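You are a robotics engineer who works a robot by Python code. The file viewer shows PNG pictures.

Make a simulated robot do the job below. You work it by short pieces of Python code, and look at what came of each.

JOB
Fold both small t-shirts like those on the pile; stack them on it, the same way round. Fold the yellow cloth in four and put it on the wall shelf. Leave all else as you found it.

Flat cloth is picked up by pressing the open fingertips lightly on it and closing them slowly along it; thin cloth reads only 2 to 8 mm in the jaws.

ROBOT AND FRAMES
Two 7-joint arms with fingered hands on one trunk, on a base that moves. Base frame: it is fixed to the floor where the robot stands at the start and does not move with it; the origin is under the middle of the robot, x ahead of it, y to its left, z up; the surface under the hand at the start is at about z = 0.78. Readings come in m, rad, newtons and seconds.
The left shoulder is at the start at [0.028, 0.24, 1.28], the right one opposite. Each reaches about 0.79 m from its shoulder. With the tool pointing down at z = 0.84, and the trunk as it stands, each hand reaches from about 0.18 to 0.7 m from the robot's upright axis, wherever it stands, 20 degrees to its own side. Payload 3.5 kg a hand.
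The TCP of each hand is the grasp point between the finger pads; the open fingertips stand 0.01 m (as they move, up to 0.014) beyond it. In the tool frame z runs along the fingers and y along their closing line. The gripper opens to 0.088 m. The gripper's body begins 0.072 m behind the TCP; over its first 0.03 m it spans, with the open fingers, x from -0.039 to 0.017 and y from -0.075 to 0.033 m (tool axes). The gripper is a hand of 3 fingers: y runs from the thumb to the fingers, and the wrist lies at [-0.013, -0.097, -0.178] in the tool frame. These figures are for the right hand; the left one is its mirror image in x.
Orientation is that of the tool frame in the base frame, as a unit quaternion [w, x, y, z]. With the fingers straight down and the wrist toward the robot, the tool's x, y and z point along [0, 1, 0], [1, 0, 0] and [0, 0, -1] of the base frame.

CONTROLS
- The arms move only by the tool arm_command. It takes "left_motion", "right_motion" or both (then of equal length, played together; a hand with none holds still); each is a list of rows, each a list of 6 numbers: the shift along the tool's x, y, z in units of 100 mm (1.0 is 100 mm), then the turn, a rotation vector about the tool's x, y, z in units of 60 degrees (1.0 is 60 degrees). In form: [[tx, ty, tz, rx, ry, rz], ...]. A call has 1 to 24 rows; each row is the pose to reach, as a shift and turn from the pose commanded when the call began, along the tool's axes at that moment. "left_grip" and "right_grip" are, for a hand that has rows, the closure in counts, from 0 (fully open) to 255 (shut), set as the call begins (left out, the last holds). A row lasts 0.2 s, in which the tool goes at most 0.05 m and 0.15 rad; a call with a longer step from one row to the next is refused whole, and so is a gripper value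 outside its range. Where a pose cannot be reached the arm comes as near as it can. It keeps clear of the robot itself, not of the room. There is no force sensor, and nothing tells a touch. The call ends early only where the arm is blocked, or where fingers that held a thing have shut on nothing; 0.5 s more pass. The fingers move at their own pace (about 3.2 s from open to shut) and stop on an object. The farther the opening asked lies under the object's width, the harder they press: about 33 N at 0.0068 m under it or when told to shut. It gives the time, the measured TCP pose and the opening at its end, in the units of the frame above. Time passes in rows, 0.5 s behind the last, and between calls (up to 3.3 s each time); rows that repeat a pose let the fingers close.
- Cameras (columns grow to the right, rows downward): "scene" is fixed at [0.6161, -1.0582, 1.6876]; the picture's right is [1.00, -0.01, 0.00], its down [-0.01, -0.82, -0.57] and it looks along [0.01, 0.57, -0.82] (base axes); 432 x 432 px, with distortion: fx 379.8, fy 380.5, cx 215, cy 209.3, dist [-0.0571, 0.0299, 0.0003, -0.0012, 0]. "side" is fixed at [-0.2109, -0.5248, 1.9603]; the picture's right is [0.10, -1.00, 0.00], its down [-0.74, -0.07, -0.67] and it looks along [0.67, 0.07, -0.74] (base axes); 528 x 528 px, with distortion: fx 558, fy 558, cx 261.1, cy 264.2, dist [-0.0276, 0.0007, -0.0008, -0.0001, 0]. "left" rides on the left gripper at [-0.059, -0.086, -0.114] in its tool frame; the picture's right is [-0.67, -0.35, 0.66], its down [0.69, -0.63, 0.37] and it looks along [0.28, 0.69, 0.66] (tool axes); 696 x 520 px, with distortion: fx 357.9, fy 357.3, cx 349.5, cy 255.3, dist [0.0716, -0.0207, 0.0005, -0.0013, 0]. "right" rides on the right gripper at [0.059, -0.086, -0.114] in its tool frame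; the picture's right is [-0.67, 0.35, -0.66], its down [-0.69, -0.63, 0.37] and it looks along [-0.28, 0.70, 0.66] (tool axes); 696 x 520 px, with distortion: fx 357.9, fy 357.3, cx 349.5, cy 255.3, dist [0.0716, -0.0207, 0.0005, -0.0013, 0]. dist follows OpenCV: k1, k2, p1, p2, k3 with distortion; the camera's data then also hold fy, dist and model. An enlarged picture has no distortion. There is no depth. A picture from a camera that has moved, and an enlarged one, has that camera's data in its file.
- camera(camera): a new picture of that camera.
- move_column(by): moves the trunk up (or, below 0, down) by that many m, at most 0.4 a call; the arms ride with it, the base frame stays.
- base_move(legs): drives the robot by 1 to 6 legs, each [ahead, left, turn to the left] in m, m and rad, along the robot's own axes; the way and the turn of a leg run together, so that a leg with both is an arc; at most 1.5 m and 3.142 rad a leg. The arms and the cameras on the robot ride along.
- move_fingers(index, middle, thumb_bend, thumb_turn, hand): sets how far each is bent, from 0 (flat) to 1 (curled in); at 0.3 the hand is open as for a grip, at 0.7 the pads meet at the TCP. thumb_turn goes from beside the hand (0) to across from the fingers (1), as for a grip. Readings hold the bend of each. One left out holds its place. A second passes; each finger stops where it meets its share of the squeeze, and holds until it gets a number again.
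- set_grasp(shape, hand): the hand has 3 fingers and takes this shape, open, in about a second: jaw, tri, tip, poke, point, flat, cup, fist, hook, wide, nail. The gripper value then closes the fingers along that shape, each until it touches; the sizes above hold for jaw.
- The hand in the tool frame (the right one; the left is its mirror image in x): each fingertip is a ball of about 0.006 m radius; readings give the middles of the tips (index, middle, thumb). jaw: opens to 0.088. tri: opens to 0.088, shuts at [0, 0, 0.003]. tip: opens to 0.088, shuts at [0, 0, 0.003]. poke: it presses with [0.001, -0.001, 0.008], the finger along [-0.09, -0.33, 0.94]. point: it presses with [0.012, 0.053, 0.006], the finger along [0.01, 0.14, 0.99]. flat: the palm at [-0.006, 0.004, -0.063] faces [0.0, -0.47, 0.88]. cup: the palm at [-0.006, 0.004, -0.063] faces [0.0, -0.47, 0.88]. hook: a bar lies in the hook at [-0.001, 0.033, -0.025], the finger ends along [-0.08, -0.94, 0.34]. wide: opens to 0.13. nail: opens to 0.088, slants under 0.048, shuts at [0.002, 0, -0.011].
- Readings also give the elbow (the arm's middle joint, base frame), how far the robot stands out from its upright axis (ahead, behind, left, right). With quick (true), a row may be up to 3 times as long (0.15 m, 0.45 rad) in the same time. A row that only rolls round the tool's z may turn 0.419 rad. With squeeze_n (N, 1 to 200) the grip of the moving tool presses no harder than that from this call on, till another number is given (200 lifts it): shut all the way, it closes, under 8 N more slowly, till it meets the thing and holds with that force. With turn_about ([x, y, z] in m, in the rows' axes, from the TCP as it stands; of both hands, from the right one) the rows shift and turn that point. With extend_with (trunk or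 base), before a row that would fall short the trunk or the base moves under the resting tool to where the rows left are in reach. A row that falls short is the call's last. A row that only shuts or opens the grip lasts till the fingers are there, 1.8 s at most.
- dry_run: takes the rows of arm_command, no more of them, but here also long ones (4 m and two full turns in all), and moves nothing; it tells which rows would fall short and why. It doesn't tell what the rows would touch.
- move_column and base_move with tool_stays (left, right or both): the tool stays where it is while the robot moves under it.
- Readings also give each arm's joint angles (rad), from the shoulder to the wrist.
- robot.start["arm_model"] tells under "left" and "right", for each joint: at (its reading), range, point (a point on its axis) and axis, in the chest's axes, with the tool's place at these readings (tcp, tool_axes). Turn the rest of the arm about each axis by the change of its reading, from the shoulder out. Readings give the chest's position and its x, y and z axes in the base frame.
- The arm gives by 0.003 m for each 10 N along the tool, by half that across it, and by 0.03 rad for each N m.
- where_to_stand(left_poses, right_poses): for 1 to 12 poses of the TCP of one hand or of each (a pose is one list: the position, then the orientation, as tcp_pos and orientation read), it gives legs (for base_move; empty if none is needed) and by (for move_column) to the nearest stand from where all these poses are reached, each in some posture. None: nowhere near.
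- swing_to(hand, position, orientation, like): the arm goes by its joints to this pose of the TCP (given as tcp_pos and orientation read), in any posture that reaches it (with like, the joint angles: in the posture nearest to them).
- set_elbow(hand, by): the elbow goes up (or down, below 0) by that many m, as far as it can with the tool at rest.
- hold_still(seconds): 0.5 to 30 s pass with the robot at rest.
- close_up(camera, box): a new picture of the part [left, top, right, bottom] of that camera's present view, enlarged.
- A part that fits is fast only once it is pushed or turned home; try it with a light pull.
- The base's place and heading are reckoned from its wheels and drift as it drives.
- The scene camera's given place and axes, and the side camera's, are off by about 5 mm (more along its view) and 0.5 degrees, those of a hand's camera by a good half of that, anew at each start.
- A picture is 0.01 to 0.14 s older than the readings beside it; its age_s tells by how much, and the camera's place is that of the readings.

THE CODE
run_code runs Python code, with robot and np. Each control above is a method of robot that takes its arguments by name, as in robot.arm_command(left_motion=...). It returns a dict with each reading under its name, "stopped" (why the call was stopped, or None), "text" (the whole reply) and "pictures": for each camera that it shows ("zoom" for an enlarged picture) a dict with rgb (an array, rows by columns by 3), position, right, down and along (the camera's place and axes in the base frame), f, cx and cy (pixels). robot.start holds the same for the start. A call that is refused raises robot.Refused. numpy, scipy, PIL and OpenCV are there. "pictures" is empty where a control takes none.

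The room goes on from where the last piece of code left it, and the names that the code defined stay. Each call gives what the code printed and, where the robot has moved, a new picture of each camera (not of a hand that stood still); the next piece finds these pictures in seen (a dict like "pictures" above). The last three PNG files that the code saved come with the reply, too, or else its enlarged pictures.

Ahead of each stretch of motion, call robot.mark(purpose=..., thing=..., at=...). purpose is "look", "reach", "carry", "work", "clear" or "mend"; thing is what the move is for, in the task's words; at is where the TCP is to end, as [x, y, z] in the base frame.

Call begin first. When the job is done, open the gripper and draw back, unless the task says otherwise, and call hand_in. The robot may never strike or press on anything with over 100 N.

Request:
begin()

```text
The code runs in /workdir/runs/start0.
t: 0.0
left_tcp_pos: [0.4022, -0.0477, 0.9991]
left_orientation: [-0.001, 0.707, 0.708, 0.001]
left_width: 0.0875
left_shape: jaw
left_bend: [0.3, 0.3, 0.3, 0.97]
left_fingertips: [[-0.0054, 0.0483, 0.0019], [0.0094, 0.0497, 0.002], [-0.0008, -0.0493, 0.001]]
left_joint angles: [0.497, -0.15, -0.689, 1.843, 0.534, -2.285, 1.567]
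left_elbow: [0.166, 0.164, 1.022]
right_tcp_pos: [0.2883, -0.401, 0.9887]
right_orientation: [-0.001, 0.707, 0.707, -0.001]
right_width: 0.0875
right_shape: jaw
right_bend: [0.3, 0.3, 0.3, 0.97]
right_fingertips: [[0.0046, 0.0487, 0.0017], [-0.0092, 0.0502, 0.0031], [-0.0002, -0.0498, 0.0006]]
right_joint angles: [-0.819, 1.611, 0.258, 2.353, 0.82, -0.761, 1.255]
right_elbow: [-0.027, -0.539, 1.307]
trunk travel left (down, up): [-0.353, 0.102]
robot x, y, heading: [0.0047, -0.0008, -0.0]
stands out: [0.47, 0.23, 0.31, 0.6]
chest position: [-0.0202, -0.0024, 1.278]
chest axes: [[0.9996, 0.0001, -0.0299], [0.0, 1.0, 0.0019], [0.0299, -0.0019, 0.9996]]
at 0 s; pictures: scene, right, left, side
```

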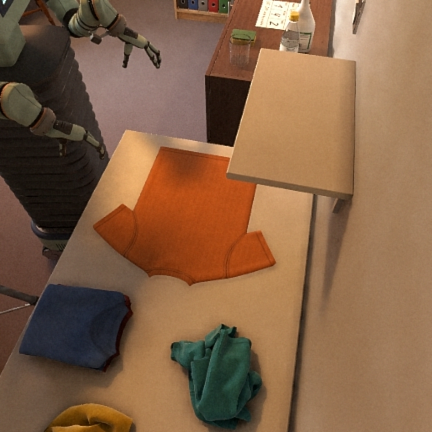

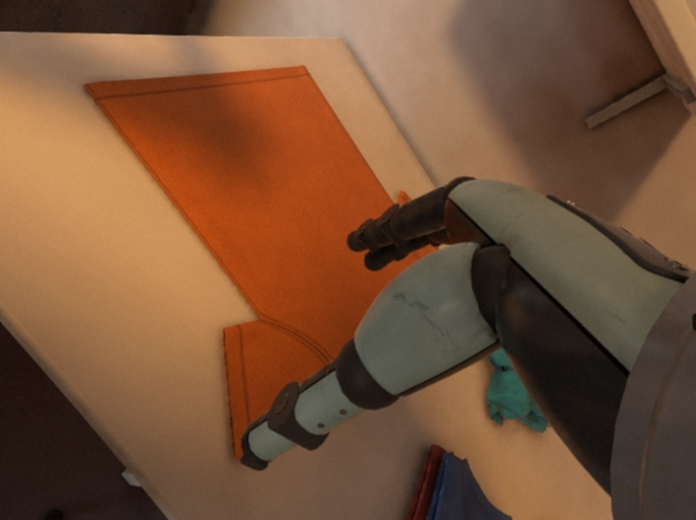

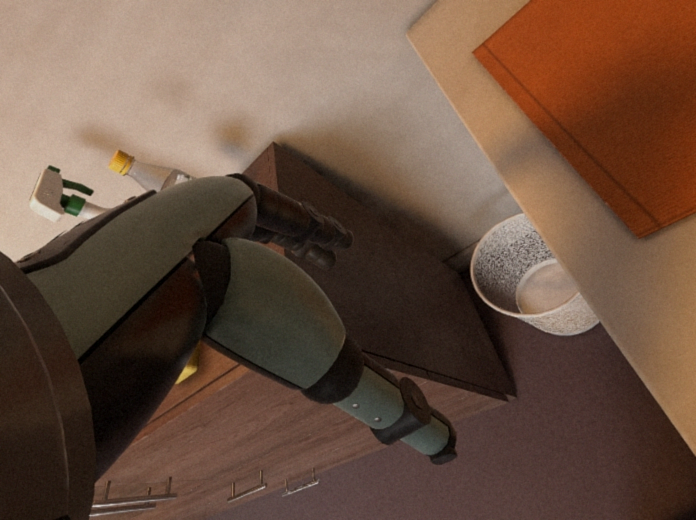

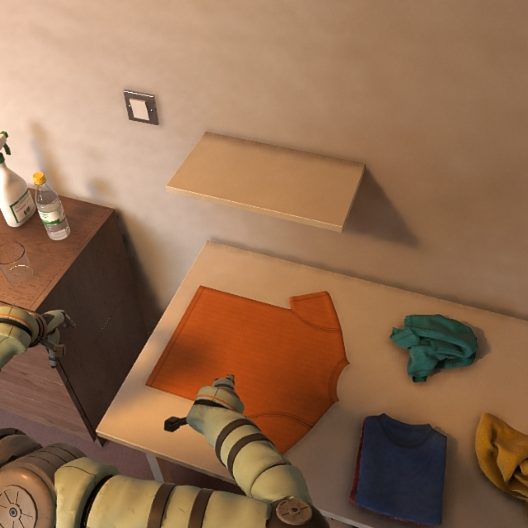

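```python
import numpy as np, cv2
from PIL import Image
print(robot.start.keys())
for k,v in robot.start['pictures'].items():
    print(k,{a:(b if a!='rgb' else b.shape) for a,b in v.items()})
print(robot.start['arm_model'])
def save(p,name,scale=1):
    im=Image.fromarray(np.asarray(p['rgb']).astype(np.uint8))
    if scale!=1: im=im.resize((int(im.width*scale),int(im.height*scale)),Image.LANCZOS)
    im.save(name)
save(robot.start['pictures']['scene'],'scene.png',2.5)
save(robot.start['pictures']['side'],'side.png',2)
```

```text
dict_keys(['stopped', 'text', 't', 'left_tcp_pos', 'left_orientation', 'left_width', 'left_shape', 'left_bend', 'left_fingertips', 'left_joint angles', 'left_elbow', 'right_tcp_pos', 'right_orientation', 'right_width', 'right_shape', 'right_bend', 'right_fingertips', 'right_joint angles', 'right_elbow', 'trunk travel left (down, up)', 'robot x, y, heading', 'stands out', 'chest position', 'chest axes', 'pictures', 'arm_model'])
scene {'position': array([ 0.6161, -1.0582,  1.6876]), 'right': array([ 0.9999, -0.0116,  0.    ]), 'down': array([-0.0095, -0.8237, -0.567 ]), 'along': array([ 0.0066,  0.5669, -0.8237]), 'f': 379.8, 'cx': 215.0, 'cy': 209.3, 'fy': 380.5, 'dist': array([-0.0571,  0.0299,  0.0003, -0.0012,  0.    ]), 'model': 'radial', 'age_s': 0.066, 'rgb': (432, 432, 3)}
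right {'position': array([ 0.203 , -0.3435,  1.1036]), 'right': array([ 0.3491, -0.6707,  0.6544]), 'down': array([-0.6302, -0.6849, -0.3657]), 'along': array([ 0.6935, -0.2848, -0.6618]), 'f': 357.9, 'cx': 349.5, 'cy': 255.3, 'fy': 357.3, 'dist': array([ 0.0716, -0.0207,  0.0005, -0.0013,  0.    ]), 'model': 'radial', 'age_s': 0.035, 'rgb': (520, 696, 3)}
left {'position': array([ 0.3159, -0.1068,  1.1136]), 'right': array([-0.3487, -0.6681, -0.6574]), 'down': array([-0.6297,  0.6865, -0.3637]), 'along': array([ 0.6943,  0.2872, -0.66  ]), 'f': 357.9, 'cx': 349.5, 'cy': 255.3, 'fy': 357.3, 'dist': array([ 0.0716, -0.0207,  0.0005, -0.0013,  0.    ]), 'model': 'radial', 'age_s': 0.045, 'rgb': (520, 696, 3)}
side {'position': array([-0.2109, -0.5248,  1.9603]), 'right': array([ 0.0985, -0.9951,  0.    ]), 'down': array([-0.7363, -0.0729, -0.6727]), 'along': array([ 0.6694,  0.0663, -0.7399]), 'f': 558.0, 'cx': 261.1, 'cy': 264.2, 'fy': 558.0, 'dist': array([-0.0276,  0.0007, -0.0008, -0.0001,  0.    ]), 'model': 'radial', 'age_s': 0.081, 'rgb': (528, 528, 3)}
{'left': {'at': [0.49742, -0.15045, -0.68888, 1.84289, 0.53407, -2.28481, 1.56783], 'range': [[-1.15192, 2.96706], [-0.40143, 2.56563], [-2.56563, 2.56563], [0.03491, 2.51327], [-2.86234, 2.86234], [-2.86234, 2.86234], [-3.00197, 3.00197]], 'point': [[0.0389, 0.1755, 0.0008], [0.0484, 0.2421, 0.003], [0.0873, 0.2255, -0.0768], [0.1938, 0.1658, -0.2511], [0.2475, 0.0955, -0.214], [0.3272, -0.0309, -0.0897], [0.3617, -0.031, -0.1326]], 'axis': [[0.0002, -0.9559, -0.2937], [0.8784, -0.1402, 0.4569], [-0.4304, 0.1838, 0.8837], [-0.7189, -0.6619, -0.2124], [-0.4102, 0.6506, -0.6391], [-0.9884, -0.0038, -0.1521], [-0.6261, 0.001, 0.7798]], 'slides': [False, False, False, False, False, False, False], 'tcp': [0.4296, -0.0439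, -0.2645], 'tool_axes': [[-0.001, 1.0, -0.0021], [0.9995, 0.001, 0.0307], [0.0307, -0.002, -0.9995]]}, 'right': {'at': [-0.81838, 1.61146, 0.25831, 2.3527, 0.821, -0.76096, 1.25524], 'range': [[-1.15192, 2.96706], [-0.40143, 2.56563], [-2.56563, 2.56563], [0.03491, 2.51327], [-2.86234, 2.86234], [-2.86234, 2.86234], [-3.00197, 3.00197]], 'point': [[0.0389, -0.1706, 0.0015], [0.0243, -0.2361, 0.0076], [0.0074, -0.3242, 0.0185], [-0.0078, -0.5361, 0.0295], [0.0722, -0.5122, -0.0178], [0.2139, -0.4093, -0.1021], [0.2483, -0.4094, -0.1451]], 'axis': [[-0.0003, -0.9548, 0.2973], [-0.684, 0.2171, 0.6965], [-0.1874, -0.9749, 0.1199], [0.507, 0.0086, 0.8619], [0.729, 0.5293, -0.4341], [0.9553, -0.2678, 0.1255], [0.6253, -0.0027, -0.7804]], 'slides': [False, False, False, False, False, False, False], 'tcp': [0.316, -0.3972, -0.2771], 'tool_axes': [[-0.0004, 1.0, -0.0038], [0.9996, 0.0005, 0.0298], [0.0298, -0.0038, -0.9996]]}}
at 0 s; pictures: scene.png, side.png
```

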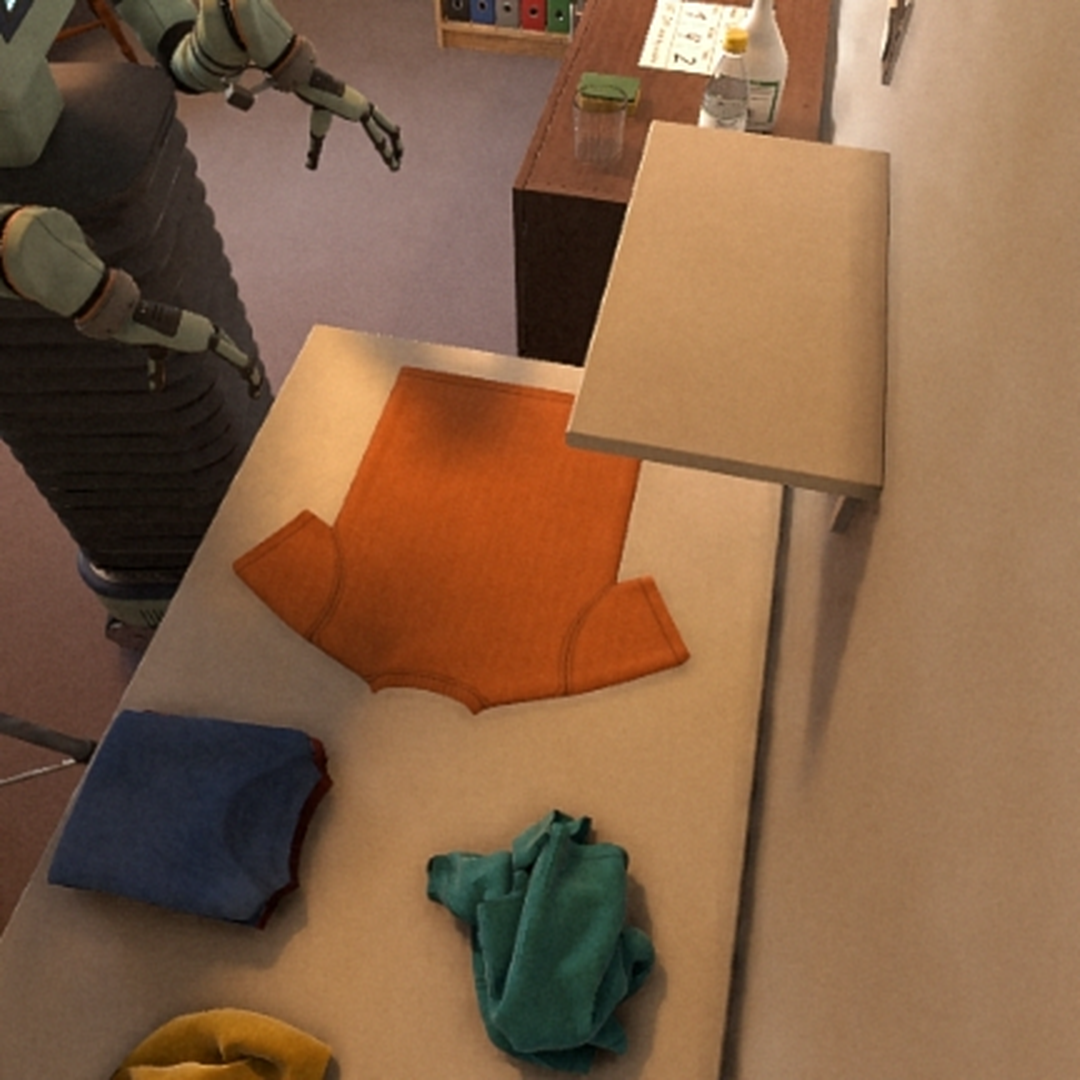

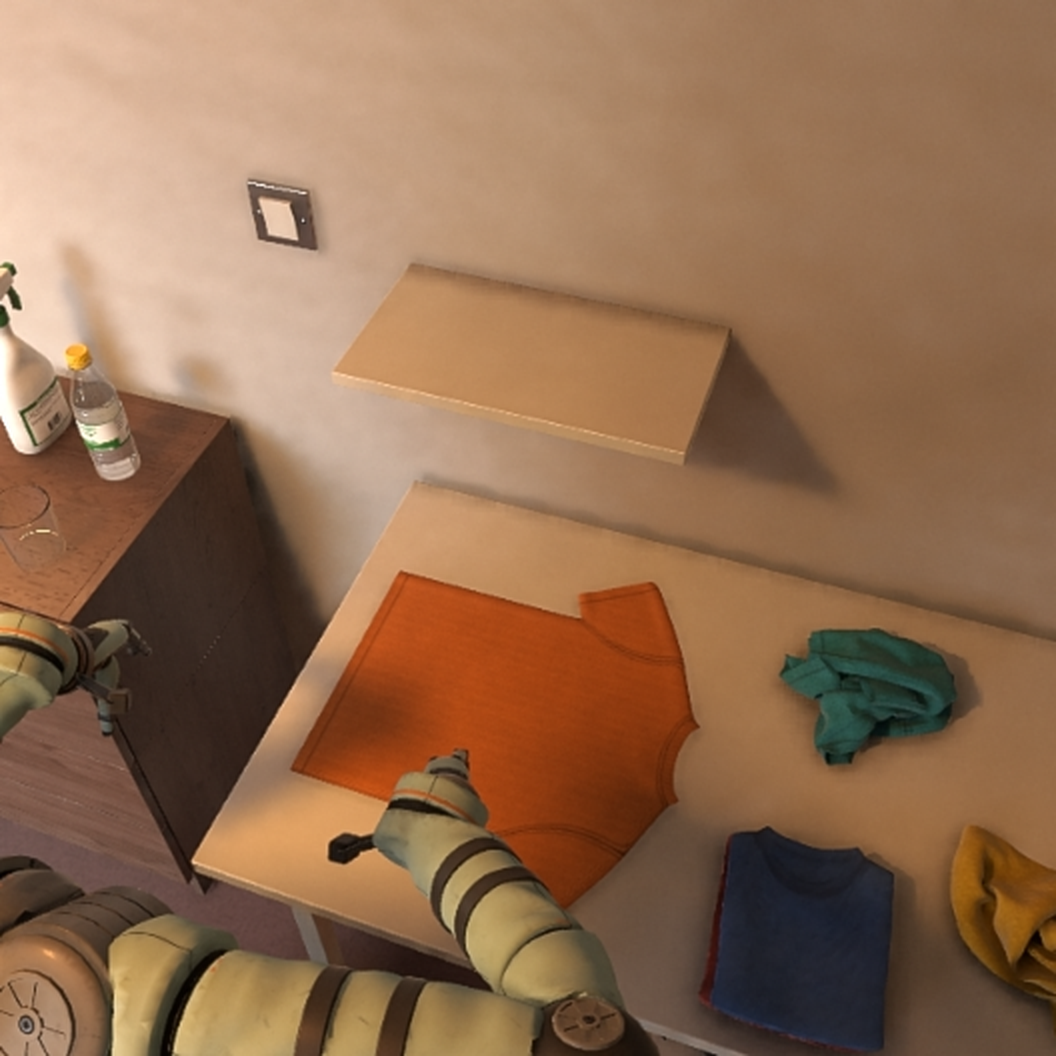

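```python
r=robot.close_up(camera='side',box=[340,400,468,528]); save(r['pictures']['zoom'],'z1.png'); print(r['text'])
r=robot.close_up(camera='scene',box=[10,260,150,400]); save(r['pictures']['zoom'],'z2.png')
r=robot.close_up(camera='side',box=[380,290,490,400]); save(r['pictures']['zoom'],'z3.png')
print({a:(b if a!='rgb' else b.shape) for a,b in r['pictures']['zoom'].items()})
```

```text
4.04 times; it has an f, cx and cy of its own
{'position': array([-0.2109, -0.5248,  1.9603]), 'right': array([ 0.0985, -0.9951,  0.    ]), 'down': array([-0.7363, -0.0729, -0.6727]), 'along': array([ 0.6694,  0.0663, -0.7399]), 'f': 2645.2, 'cx': -564.7, 'cy': -121.6, 'age_s': 0.081, 'rgb': (528, 528, 3)}
at 0 s; pictures: z1.png, z2.png, z3.png
```

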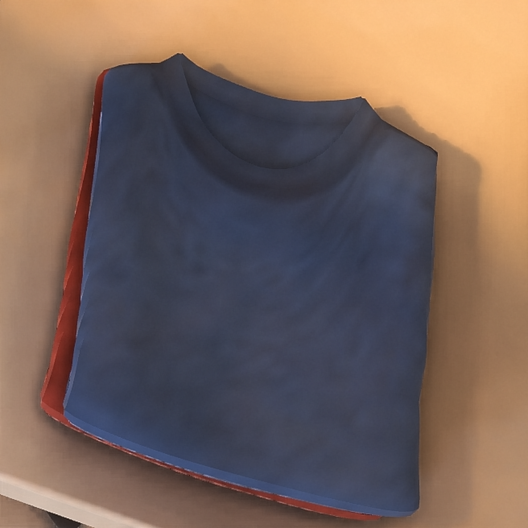

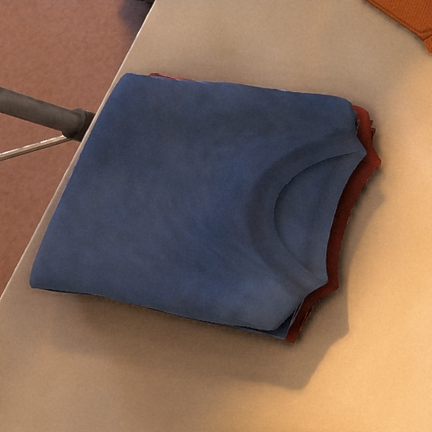

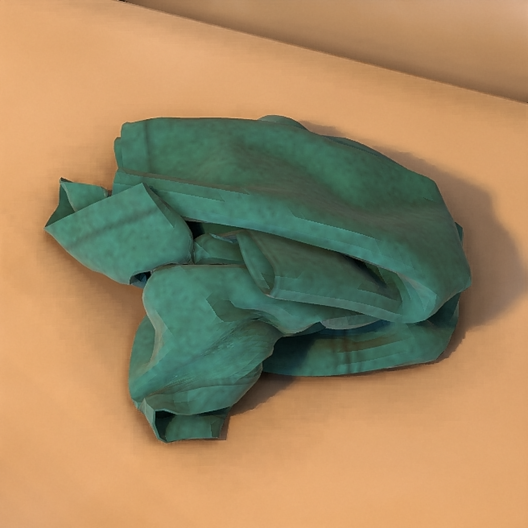

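```python
from scipy.spatial.transform import Rotation as Rot
def K(p):
    return np.array([[p['f'],0,p['cx']],[0,p.get('fy',p['f']),p['cy']],[0,0,1.]])
def D(p):
    return np.array(p.get('dist',np.zeros(5)) if p.get('dist',None) is not None else np.zeros(5),float)
def Rm(p): return np.array([p['right'],p['down'],p['along']],float)
def ray(p,uv):
    n=cv2.undistortPoints(np.array([[uv]],float),K(p),D(p))[0,0]
    d=Rm(p).T@np.array([n[0],n[1],1.]); return np.array(p['position'],float),d/np.linalg.norm(d)
def onz(p,uv,z=0.78):
    o,d=ray(p,uv); return o+d*(z-o[2])/d[2]
def proj(p,X):
    X=np.atleast_2d(np.array(X,float)); Xc=(X-p['position'])@Rm(p).T
    uv,_=cv2.projectPoints(Xc,np.zeros(3),np.zeros(3),K(p),D(p)); return uv[:,0,:]
def tri(obs):
    A=np.zeros((3,3));b=np.zeros(3)
    rs=[ray(p,uv) for p,uv in obs]
    for o,d in rs:
        M=np.eye(3)-np.outer(d,d);A+=M;b+=M@o
    X=np.linalg.solve(A,b)
    return X,[float(np.linalg.norm(np.cross(X-o,d))) for o,d in rs]
def ortho(p,xr,yr,z=0.78,res=0.001,grid=0.05):
    # picture up = +x, picture left = +y
    xs=np.arange(xr[1],xr[0],-res); ys=np.arange(yr[1],yr[0],-res)
    Xg,Yg=np.meshgrid(xs,ys,indexing='ij')
    P=np.stack([Xg,Yg,np.full_like(Xg,z)],-1).reshape(-1,3)
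    Xc=(P-p['position'])@Rm(p).T
    a=Xc[:,0]/Xc[:,2];b=Xc[:,1]/Xc[:,2];r2=a*a+b*b;k=D(p)
    rad=1+k[0]*r2+k[1]*r2**2+k[4]*r2**3
    u=(a*rad+2*k[2]*a*b+k[3]*(r2+2*a*a))*p['f']+p['cx']; v=(b*rad+k[2]*(r2+2*b*b)+2*k[3]*a*b)*p.get('fy',p['f'])+p['cy']
    bad=(Xc[:,2]<0.01)|(r2>2.5); u[bad]=-10
    im=cv2.remap(np.ascontiguousarray(p['rgb']).astype(np.uint8),u.reshape(Xg.shape).astype(np.float32),v.reshape(Xg.shape).astype(np.float32),cv2.INTER_CUBIC)
    if grid:
        ov=im.copy()
        for x in np.arange(np.ceil(xr[0]/grid)*grid,xr[1],grid):
            i=int(round((xr[1]-x)/res)); cv2.line(ov,(0,i),(im.shape[1],i),(255,255,255),1)
        for y in np.arange(np.ceil(yr[0]/grid)*grid,yr[1],grid):
            j=int(round((yr[1]-y)/res)); cv2.line(ov,(j,0),(j,im.shape[0]),(255,255,255),1)
        im=cv2.addWeighted(ov,0.25,im,0.75,0)
        for x in np.arange(np.ceil(xr[0]/grid)*grid,xr[1],grid):
            i=int(round((xr[1]-x)/res)); cv2.putText(im,'%.2f'%x,(2,i-2),0,0.4,(255,255,0),1)
        for y in np.arange(np.ceil(yr[0]/grid)*grid,yr[1],grid):
            j=int(round((yr[1]-y)/res)); cv2.putText(im,'%.2f'%y,(j-18,12),0,0.4,(0,255,255),1)
    return im
S=robot.start['pictures']
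# triangulate
pairs={'tablecorner':((315,326),(193,862)),'hem near':((402,368),(291,769)),'neck near':((374,691),(677,801)),'neck far':((476,713),(697,727)),'far sleeve top':((689,657),(654,583)),'far sleeve bot':((651,577),(580,595)),
'shelf near-right':((567,433),(685,453)),'shelf near-left':((652,122),(333,374)),'shelf far-left':((889,153),(412,264)),'shelf far-right':((882,487),(731,329)),
'pile fold right':((49,880),(882,1047)),'pile shoulder R':((258,922),(894,873))}
for k,(a,b) in pairs.items():
    X,e=tri([(S['scene'],(np.array(a)+.5)/2.5-.5),(S['side'],(np.array(b)+.5)/2-.5)]); print(k,X.round(3),np.round(e,4))
Image.fromarray(ortho(S['side'],(0.1,0.95),(-1.3,-0.1),res=0.0012)).save('o1.png')
Image.fromarray(ortho(S['scene'],(0.1,0.95),(-1.3,-0.1),res=0.0012)).save('o2.png')
r=robot.close_up(camera='side',box=[290,330,390,430]); save(r['pictures']['zoom'],'z3.png')
```

```text
tablecorner [ 0.32  -0.094  0.77 ] [0.0012 0.0012]
hem near [ 0.446 -0.179  0.774] [0.0007 0.0007]
neck near [ 0.449 -0.641  0.776] [0.0014 0.0014]
neck far [ 0.556 -0.665  0.772] [0.0016 0.0016]
far sleeve top [ 0.781 -0.607  0.776] [0.0024 0.0024]
far sleeve bot [ 0.748 -0.507  0.777] [0.0019 0.0019]
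shelf near-right [ 0.642 -0.61   1.153] [0.0001 0.0001]
shelf near-left [ 0.736 -0.216  1.152] [0.0021 0.0021]
shelf far-left [ 0.958 -0.269  1.152] [0.0034 0.0034]
shelf far-right [ 0.863 -0.663  1.152] [0.0024 0.0024]
pile fold right [ 0.177 -0.841  0.812] [0.0012 0.0012]
pile shoulder R [ 0.369 -0.876  0.803] [0.0025 0.0025]
at 0 s; pictures: o1.png, o2.png, z3.png
```

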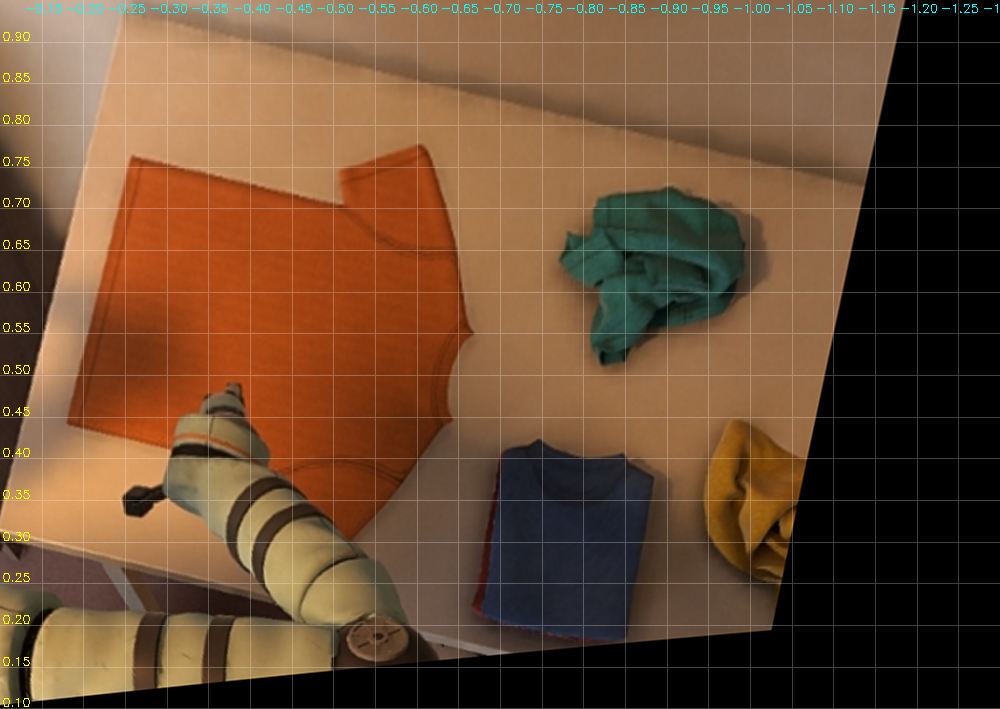

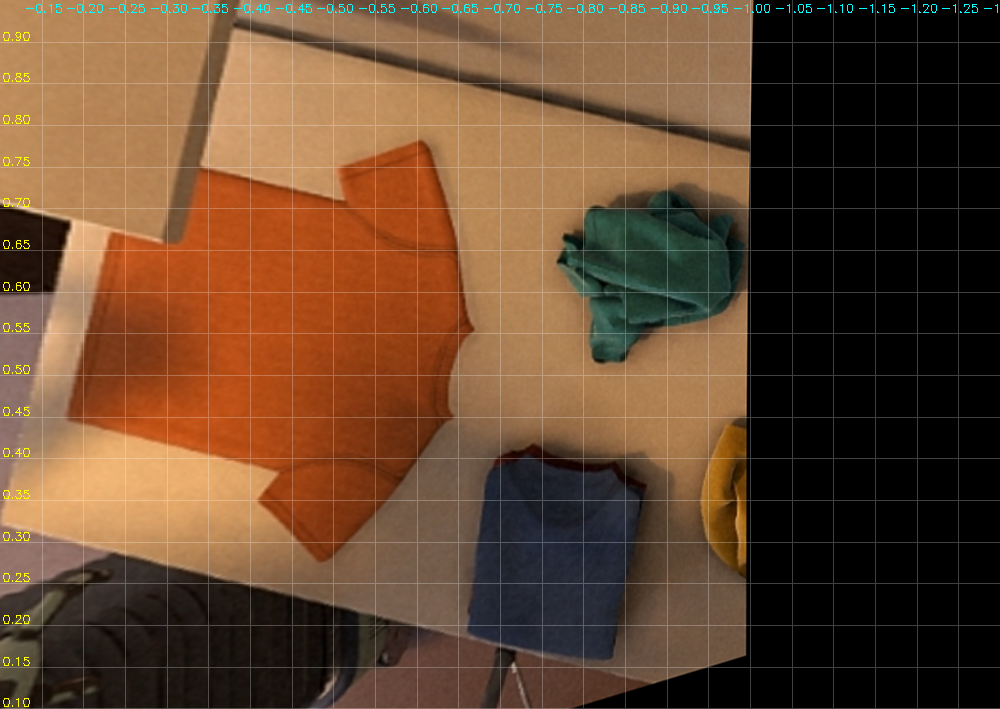

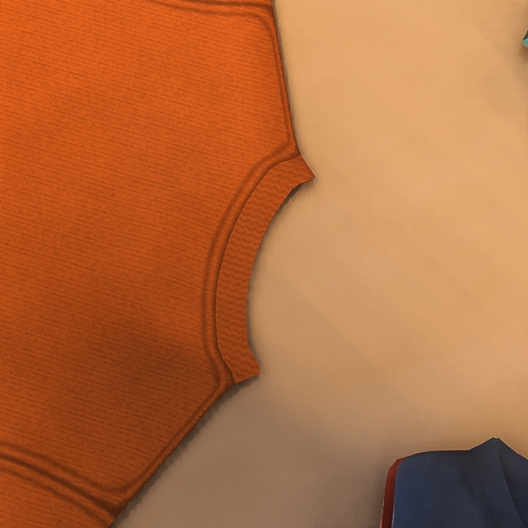

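```python
r=robot.close_up(camera='scene',box=[0,200,160,360]); save(r['pictures']['zoom'],'z1.png',2)
r=robot.close_up(camera='side',box=[0,328,200,528]); save(r['pictures']['zoom'],'z2.png',1.6)
r=robot.close_up(camera='right',box=[0,280,320,520]); save(r['pictures']['zoom'],'z3.png',1.4)
for uv in [(0,289),(36,300),(0,312),(30,305)]:
    print(uv,[onz(S['scene'],uv,z).round(2) for z in (0,0.2,0.4)])
print(onz(S['scene'],(50,256),0.03),onz(S['scene'],(32,228),0.15))
```

```text
(0, 289) [array([-0.4 , -0.35,  0.  ]), array([-0.28, -0.43,  0.2 ]), array([-0.16, -0.51,  0.4 ])]
(36, 300) [array([-0.21, -0.4 ,  0.  ]), array([-0.12, -0.48,  0.2 ]), array([-0.02, -0.56,  0.4 ])]
(0, 312) [array([-0.37, -0.46, -0.  ]), array([-0.25, -0.53,  0.2 ]), array([-0.13, -0.6 ,  0.4 ])]
(30, 305) [array([-0.24, -0.43,  0.  ]), array([-0.14, -0.5 ,  0.2 ]), array([-0.03, -0.58,  0.4 ])]
[-0.18655269 -0.18671408  0.03      ] [-0.25142099 -0.09847705  0.15      ]
at 0 s; pictures: z1.png, z2.png, z3.png
```

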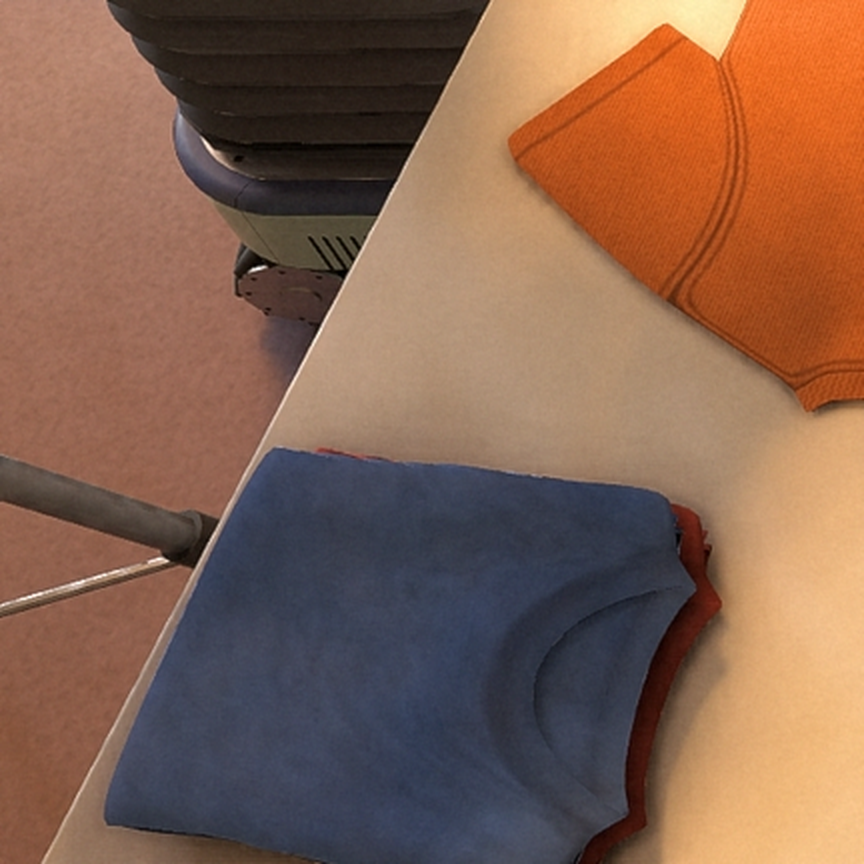

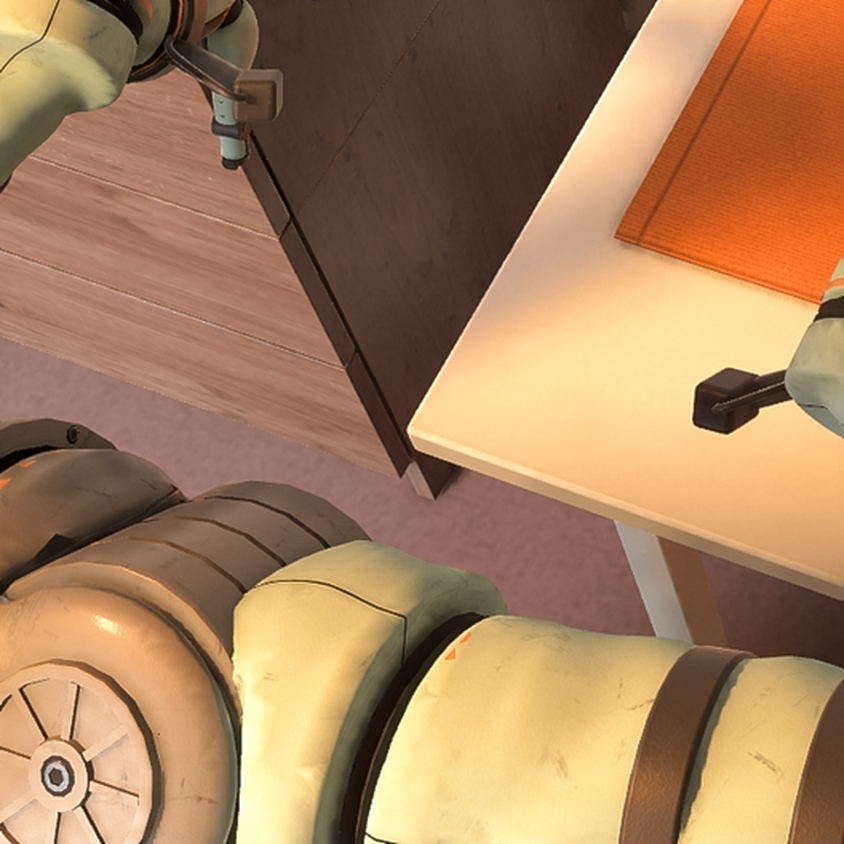

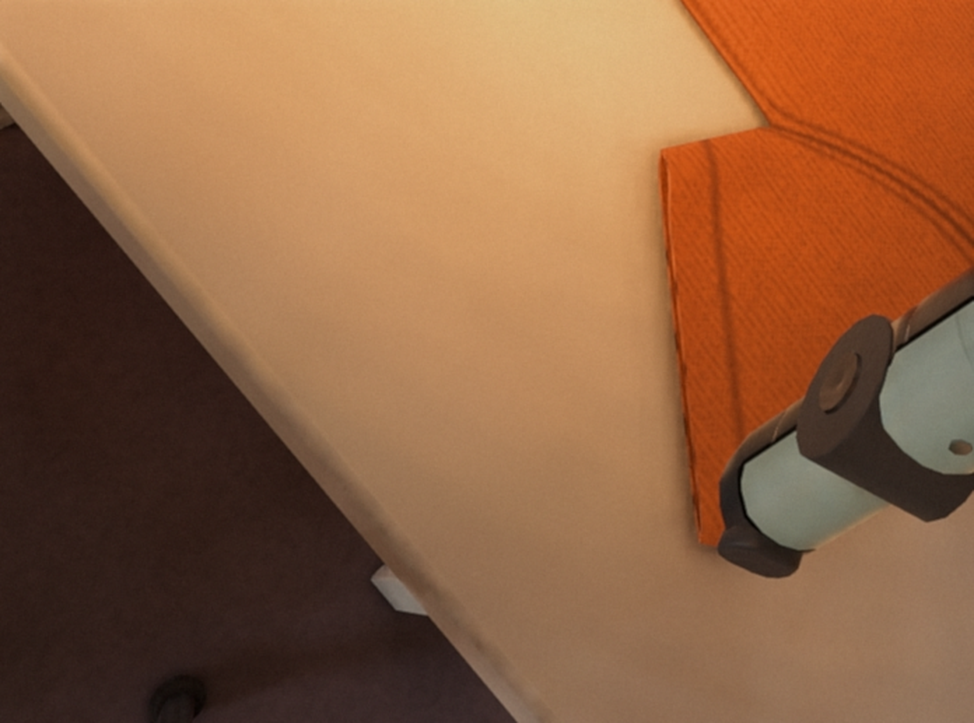

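```python
print(onz(S['right'],(55,515),0.0),onz(S['right'],(55,515),0.03), onz(S['right'],(125,472),0.0))
o,d=ray(S['right'],(55,515))
for z in (0,0.05,0.1,0.2):
    X=onz(S['right'],(55,515),z); print(X.round(3),proj(S['scene'],X).round(1))
r=robot.close_up(camera='right',box=[0,420,140,520]); save(r['pictures']['zoom'],'z3.png',1.4)
im=np.asarray(r['pictures']['zoom']['rgb']).astype(float); Image.fromarray((255*(im/255)**0.5).astype(np.uint8)).save('z3.png')
im=np.asarray(S['left']['rgb']).astype(float); Image.fromarray((255*(im/255)**0.6).astype(np.uint8)).save('z2.png')
r=robot.close_up(camera='scene',box=[0,270,72,342]); save(r['pictures']['zoom'],'z1.png',1.5)
```

```text
[ 0.19399863 -0.52514059  0.        ] [ 0.19424332 -0.52020292  0.03      ] [ 0.30494264 -0.58726921  0.        ]
[ 0.194 -0.525  0.   ] [[119.4 325.9]]
[ 0.194 -0.517  0.05 ] [[117.3 320.5]]
[ 0.195 -0.509  0.1  ] [[115.2 314.9]]
[ 0.196 -0.492  0.2  ] [[110.5 302.7]]
at 0 s; pictures: z3.png, z2.png, z1.png
```

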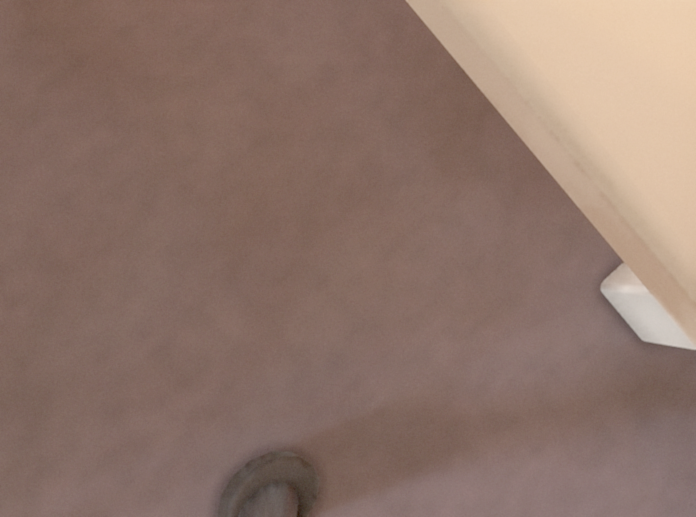

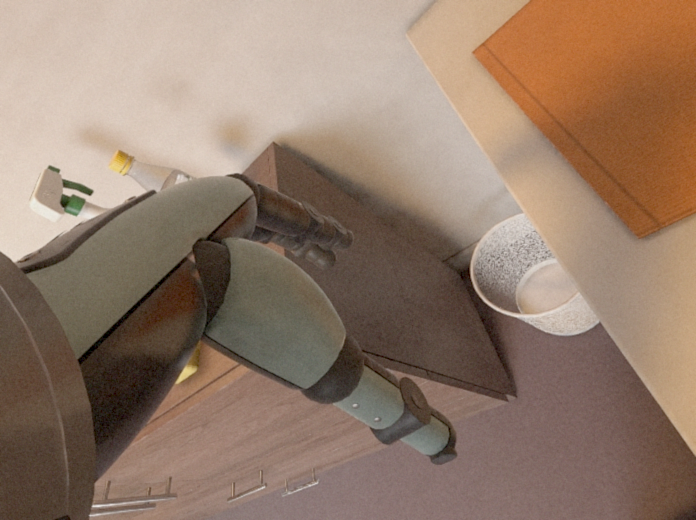

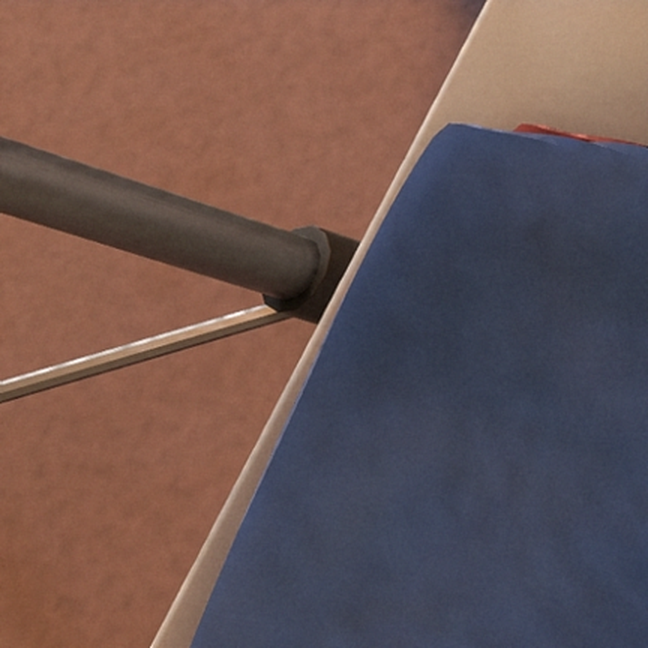

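```python
TH=np.radians(-13.4); U=np.array([np.cos(TH),np.sin(TH),0]); V=np.array([-np.sin(TH),np.cos(TH),0]); Z=np.array([0,0,1.])
def W(u,v,z): return u*U+v*V+z*Z
def T(X): X=np.array(X,float); return np.array([X@U,X@V,X[2]])
R0=np.array([[0,1,0],[1,0,0],[0,0,-1.]]).T
def Rt(yaw=0,tilt=0,roll=0):
    # yaw (deg, in table frame), tilt: fingers swing forward (along tool y), roll: about the closing line
    return Rot.from_euler('z',TH+np.radians(yaw)).as_matrix()@Rot.from_euler('y',-np.radians(tilt)).as_matrix()@Rot.from_euler('x',np.radians(roll)).as_matrix()@R0
def quat(R): q=Rot.from_matrix(R).as_quat(); return [float(q[3]),float(q[0]),float(q[1]),float(q[2])]
def q2R(q): return Rot.from_quat([q[1],q[2],q[3],q[0]]).as_matrix()
def pose(u,v,z,yaw=0,tilt=0,roll=0): return [float(a) for a in W(u,v,z)]+quat(Rt(yaw,tilt,roll))
for tilt in (0,15,30):
    r=robot.where_to_stand(left_poses=[pose(0.80,-0.09,0.785,0,tilt),pose(0.47,-0.09,0.785)],right_poses=[pose(0.89,-0.40,0.785,0,tilt),pose(0.39,-0.40,0.785)])
    print(tilt,r['text'])
r=robot.close_up(camera='scene',box=[0,0,270,270]); im=np.asarray(r['pictures']['zoom']['rgb']).astype(float); Image.fromarray((255*(im/255)**0.6).astype(np.uint8)).resize((1000,1000),Image.LANCZOS).save('z1.png'); zp=r['pictures']['zoom']
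print({k:v for k,v in zp.items() if k!='rgb'})
```

```text
0 legs: None
by: None
15 legs: None
by: None
30 legs: None
by: None
{'position': array([ 0.6161, -1.0582,  1.6876]), 'right': array([ 0.9999, -0.0116,  0.    ]), 'down': array([-0.0095, -0.8237, -0.567 ]), 'along': array([ 0.0066,  0.5669, -0.8237]), 'f': 594.6, 'cx': 344.1, 'cy': 335.3, 'age_s': 0.066}
at 0 s; pictures: scene, side, z1.png
```

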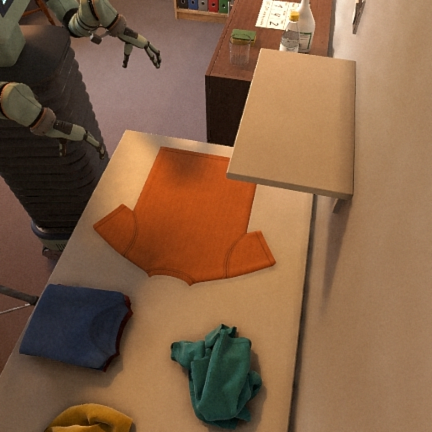

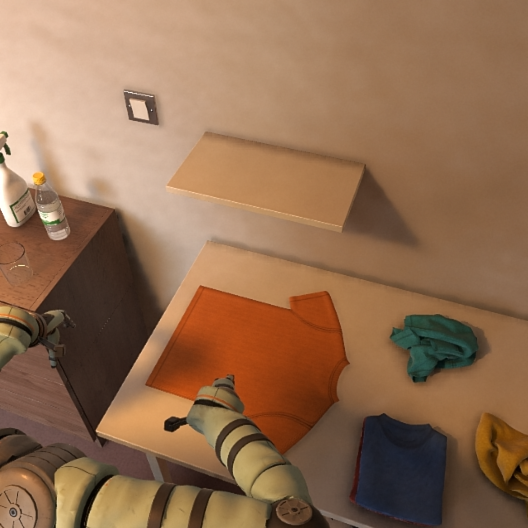

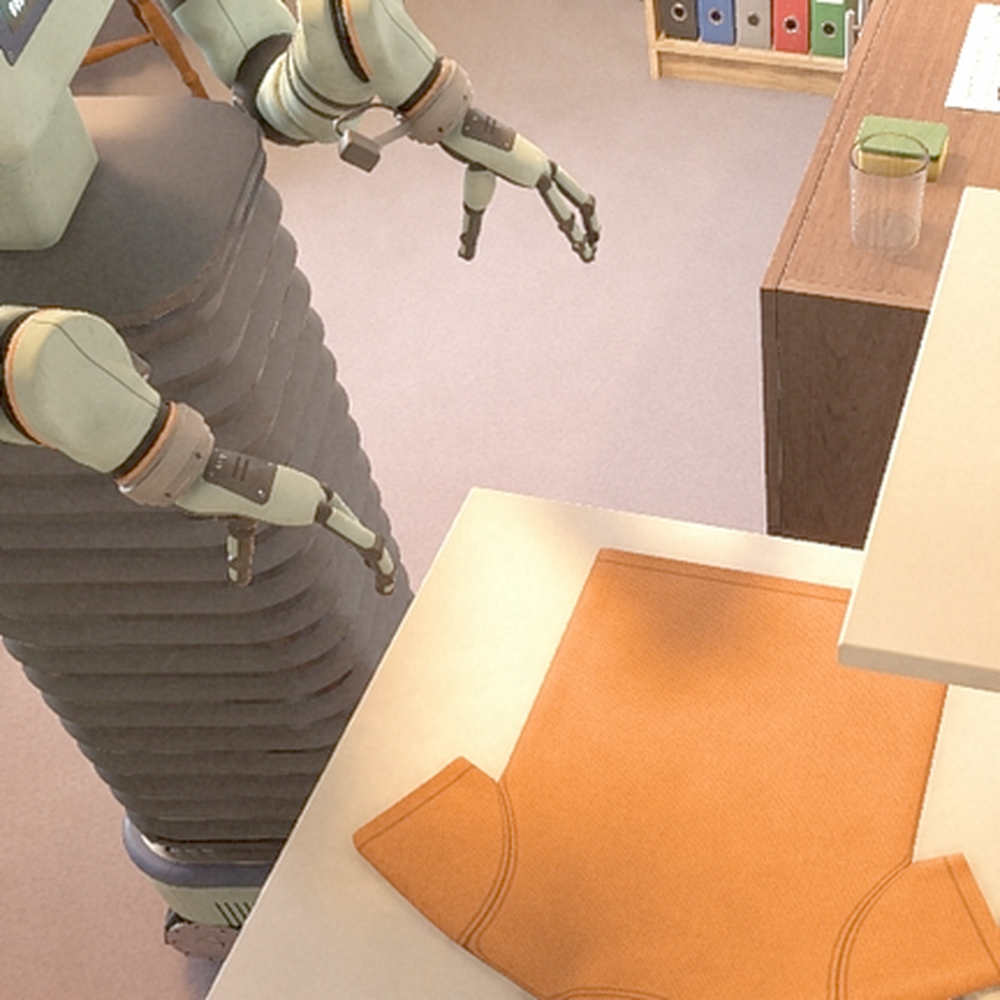

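```python
def wts(L=None,R=None):
    kw={}
    if L: kw['left_poses']=L
    if R: kw['right_poses']=R
    r=robot.where_to_stand(**kw)
    legs=r.get('legs'); out=r['text'].replace('\n',' | ')
    if legs:
        x,y,h=CUR
        for a,l,t in legs:
            if abs(t)>1e-6:
                s=np.sin(t)/t;c=(1-np.cos(t))/t; a,l=a*s-l*c,a*c+l*s
            x+=a*np.cos(h)-l*np.sin(h); y+=a*np.sin(h)+l*np.cos(h); h+=t
        out+='  -> u,v,yaw %s %.0f'%(T([x,y,0])[:2].round(3),np.degrees(h-TH))
    return out
CUR=(0.0047,-0.0008,0)
for u in (0.4,0.5,0.6,0.7,0.75,0.8,0.85,0.9):
    for tilt in (0,30):
        print(u,tilt,'R',wts(R=[pose(u,-0.40,0.785,0,tilt)]))
print('pile',wts(L=[pose(0.55,-0.60,0.83),pose(0.36,-0.60,0.83)],R=[pose(0.55,-0.77,0.83),pose(0.36,-0.77,0.83)]))
print('green',wts(R=[pose(0.8,-0.70,0.80)]))
print('yellow',wts(R=[pose(0.55,-0.95,0.80)]))
```

```text
0.4 0 R legs: [] | by: 0.0
0.4 30 R legs: [] | by: 0.0
0.5 0 R legs: [] | by: -0.1
0.5 30 R legs: [] | by: -0.1
0.6 0 R legs: [] | by: -0.2
0.6 30 R legs: [] | by: -0.2
0.7 0 R legs: [[0.075, 0.0, 0.0]] | by: -0.2  -> u,v,yaw [0.078 0.018] 13
0.7 30 R legs: [] | by: -0.3
0.75 0 R legs: [[0.075, 0.0, 0.0]] | by: -0.3  -> u,v,yaw [0.078 0.018] 13
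0.75 30 R legs: [] | by: -0.3
0.8 0 R legs: [[0.075, -0.075, 0.0]] | by: -0.3  -> u,v,yaw [ 0.095 -0.055] 13
0.8 30 R legs: [[0.075, 0.0, 0.0]] | by: -0.3  -> u,v,yaw [0.078 0.018] 13
0.85 0 R legs: [[0.15, -0.15, 0.0]] | by: -0.2  -> u,v,yaw [ 0.185 -0.111] 13
0.85 30 R legs: [[0.075, -0.075, 0.0]] | by: -0.3  -> u,v,yaw [ 0.095 -0.055] 13
0.9 0 R legs: [[0.15, -0.225, 0.0], [0.0, 0.0, 0.262]] | by: -0.2  -> u,v,yaw [ 0.203 -0.184] 28
0.9 30 R legs: [[0.15, -0.15, 0.0]] | by: -0.2  -> u,v,yaw [ 0.185 -0.111] 13
pile legs: [[0.0, -0.3, 0.0], [0.0, 0.0, -1.047]] | by: -0.3  -> u,v,yaw [ 0.074 -0.292] -47
green legs: [[0.075, -0.3, 0.0], [0.0, 0.0, 0.262]] | by: -0.2  -> u,v,yaw [ 0.147 -0.274] 28
yellow legs: [[-0.075, -0.3, 0.0]] | by: -0.3  -> u,v,yaw [ 0.001 -0.309] 13
at 0 s; pictures: scene, side
```

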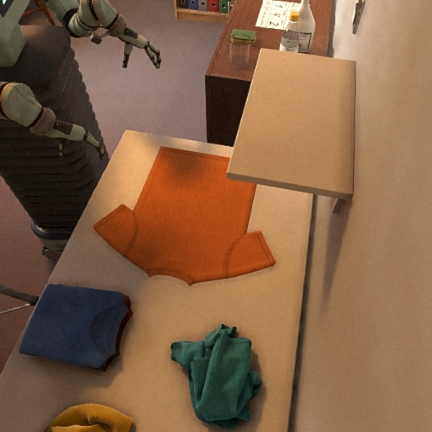

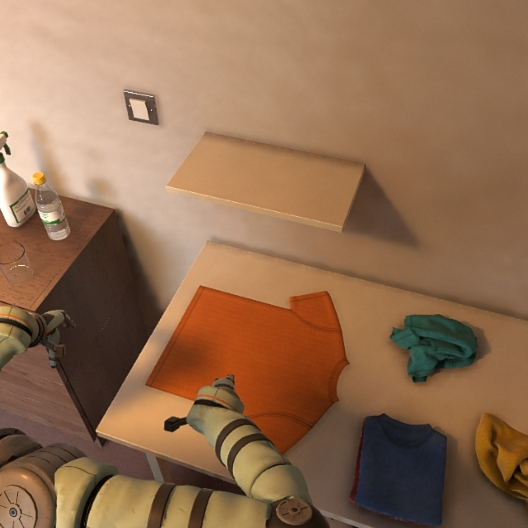

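```python
zp['rgb']=None
def zuv(a,b): return ((a+.5)*0.432-.5,(b+.5)*0.432-.5)
for z in (0.85,0.9,0.95,1.0,1.05):
    print(z,[onz(zp,zuv(*q),z)[:2].round(3).tolist() for q in [(225,100),(260,135),(215,275),(130,320)]])
def ony(p,uv,y):
    o,d=ray(p,uv); return o+d*(y-o[1])/d[1]
for y in (0.1,0.15,0.2):
    print('silhouette',y,[ony(zp,zuv(*q),y).round(3).tolist() for q in [(265,150),(297,250),(325,340),(360,430),(410,590)]])
for y in (-0.15,-0.2):
    print('near',y,[ony(zp,zuv(*q),y).round(3).tolist() for q in [(230,625),(290,690),(310,750),(20,670),(125,820),(200,940)]])
AM=robot.start['arm_model']
from scipy.optimize import least_squares
def fk(h,q,full=False):
    m=AM[h]; R=np.eye(3); t=np.zeros(3); pts=[]
    for i in range(7):
        p=np.array(m['point'][i]); a=np.array(m['axis'][i]); a=a/np.linalg.norm(a)
        pts.append(R@p+t)
        th=q[i]-m['at'][i]; Kx=np.array([[0,-a[2],a[1]],[a[2],0,-a[0]],[-a[1],a[0],0]])
        Ri=np.eye(3)+np.sin(th)*Kx+(1-np.cos(th))*Kx@Kx
        t=R@(p-Ri@p)+t; R=R@Ri
    P=R@np.array(m['tcp'])+t; Rr=R@np.array(m['tool_axes']).T
    return (P,Rr,np.array(pts)) if full else (P,Rr)
s=robot.start
Cp=np.array(s['chest position']); Ca=np.array(s['chest axes']).T
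for h in ('left','right'):
    P,Rr,pts=fk(h,s[h+'_joint angles'],True); print(h,(Ca@P+Cp).round(4),s[h+'_tcp_pos']); print((pts@Ca.T+Cp).round(3))
```

```text
0.85 [[-0.006, 0.443], [0.048, 0.373], [0.056, 0.126], [-0.01, 0.057]]
0.9 [[0.032, 0.354], [0.082, 0.287], [0.089, 0.055], [0.028, -0.01]]
0.95 [[0.069, 0.264], [0.116, 0.202], [0.123, -0.016], [0.065, -0.076]]
1.0 [[0.106, 0.174], [0.15, 0.116], [0.156, -0.086], [0.102, -0.143]]
1.05 [[0.143, 0.085], [0.184, 0.031], [0.189, -0.157], [0.14, -0.21]]
silhouette 0.1 [[0.156, 0.1, 0.996], [0.155, 0.1, 0.895], [0.152, 0.1, 0.792], [0.157, 0.1, 0.674], [0.152, 0.1, 0.419]]
silhouette 0.15 [[0.137, 0.15, 0.966], [0.135, 0.15, 0.861], [0.132, 0.15, 0.753], [0.137, 0.15, 0.63], [0.132, 0.15, 0.365]]
silhouette 0.2 [[0.117, 0.2, 0.936], [0.115, 0.2, 0.826], [0.112, 0.2, 0.714], [0.117, 0.2, 0.587], [0.112, 0.2, 0.31]]
near -0.15 [[0.062, -0.15, 0.644], [0.09, -0.15, 0.539], [0.079, -0.15, 0.43], [-0.178, -0.15, 0.577], [-0.185, -0.15, 0.29], [-0.204, -0.15, -0.018]]
near -0.2 [[0.092, -0.2, 0.702], [0.119, -0.2, 0.602], [0.109, -0.2, 0.5], [-0.134, -0.2, 0.638], [-0.141, -0.2, 0.367], [-0.159, -0.2, 0.075]]
left [ 0.4013 -0.0455  1.0005] [0.4022, -0.0477, 0.9991]
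[[ 0.019  0.173  1.278]
 [ 0.028  0.24   1.28 ]
 [ 0.065  0.223  1.199]
 [ 0.166  0.164  1.021]
 [ 0.221  0.094  1.057]
 [ 0.304 -0.033  1.178]
 [ 0.337 -0.033  1.134]]
right [ 0.2871 -0.3991  0.9906] [0.2883, -0.401, 0.9887]
[[ 0.019 -0.173  1.278]
 [ 0.004 -0.239  1.284]
 [-0.012 -0.327  1.296]
 [-0.027 -0.539  1.307]
 [ 0.051 -0.515  1.257]
 [ 0.19  -0.411  1.169]
 [ 0.223 -0.411  1.125]]
at 0 s; pictures: none, as the robot has not moved
```

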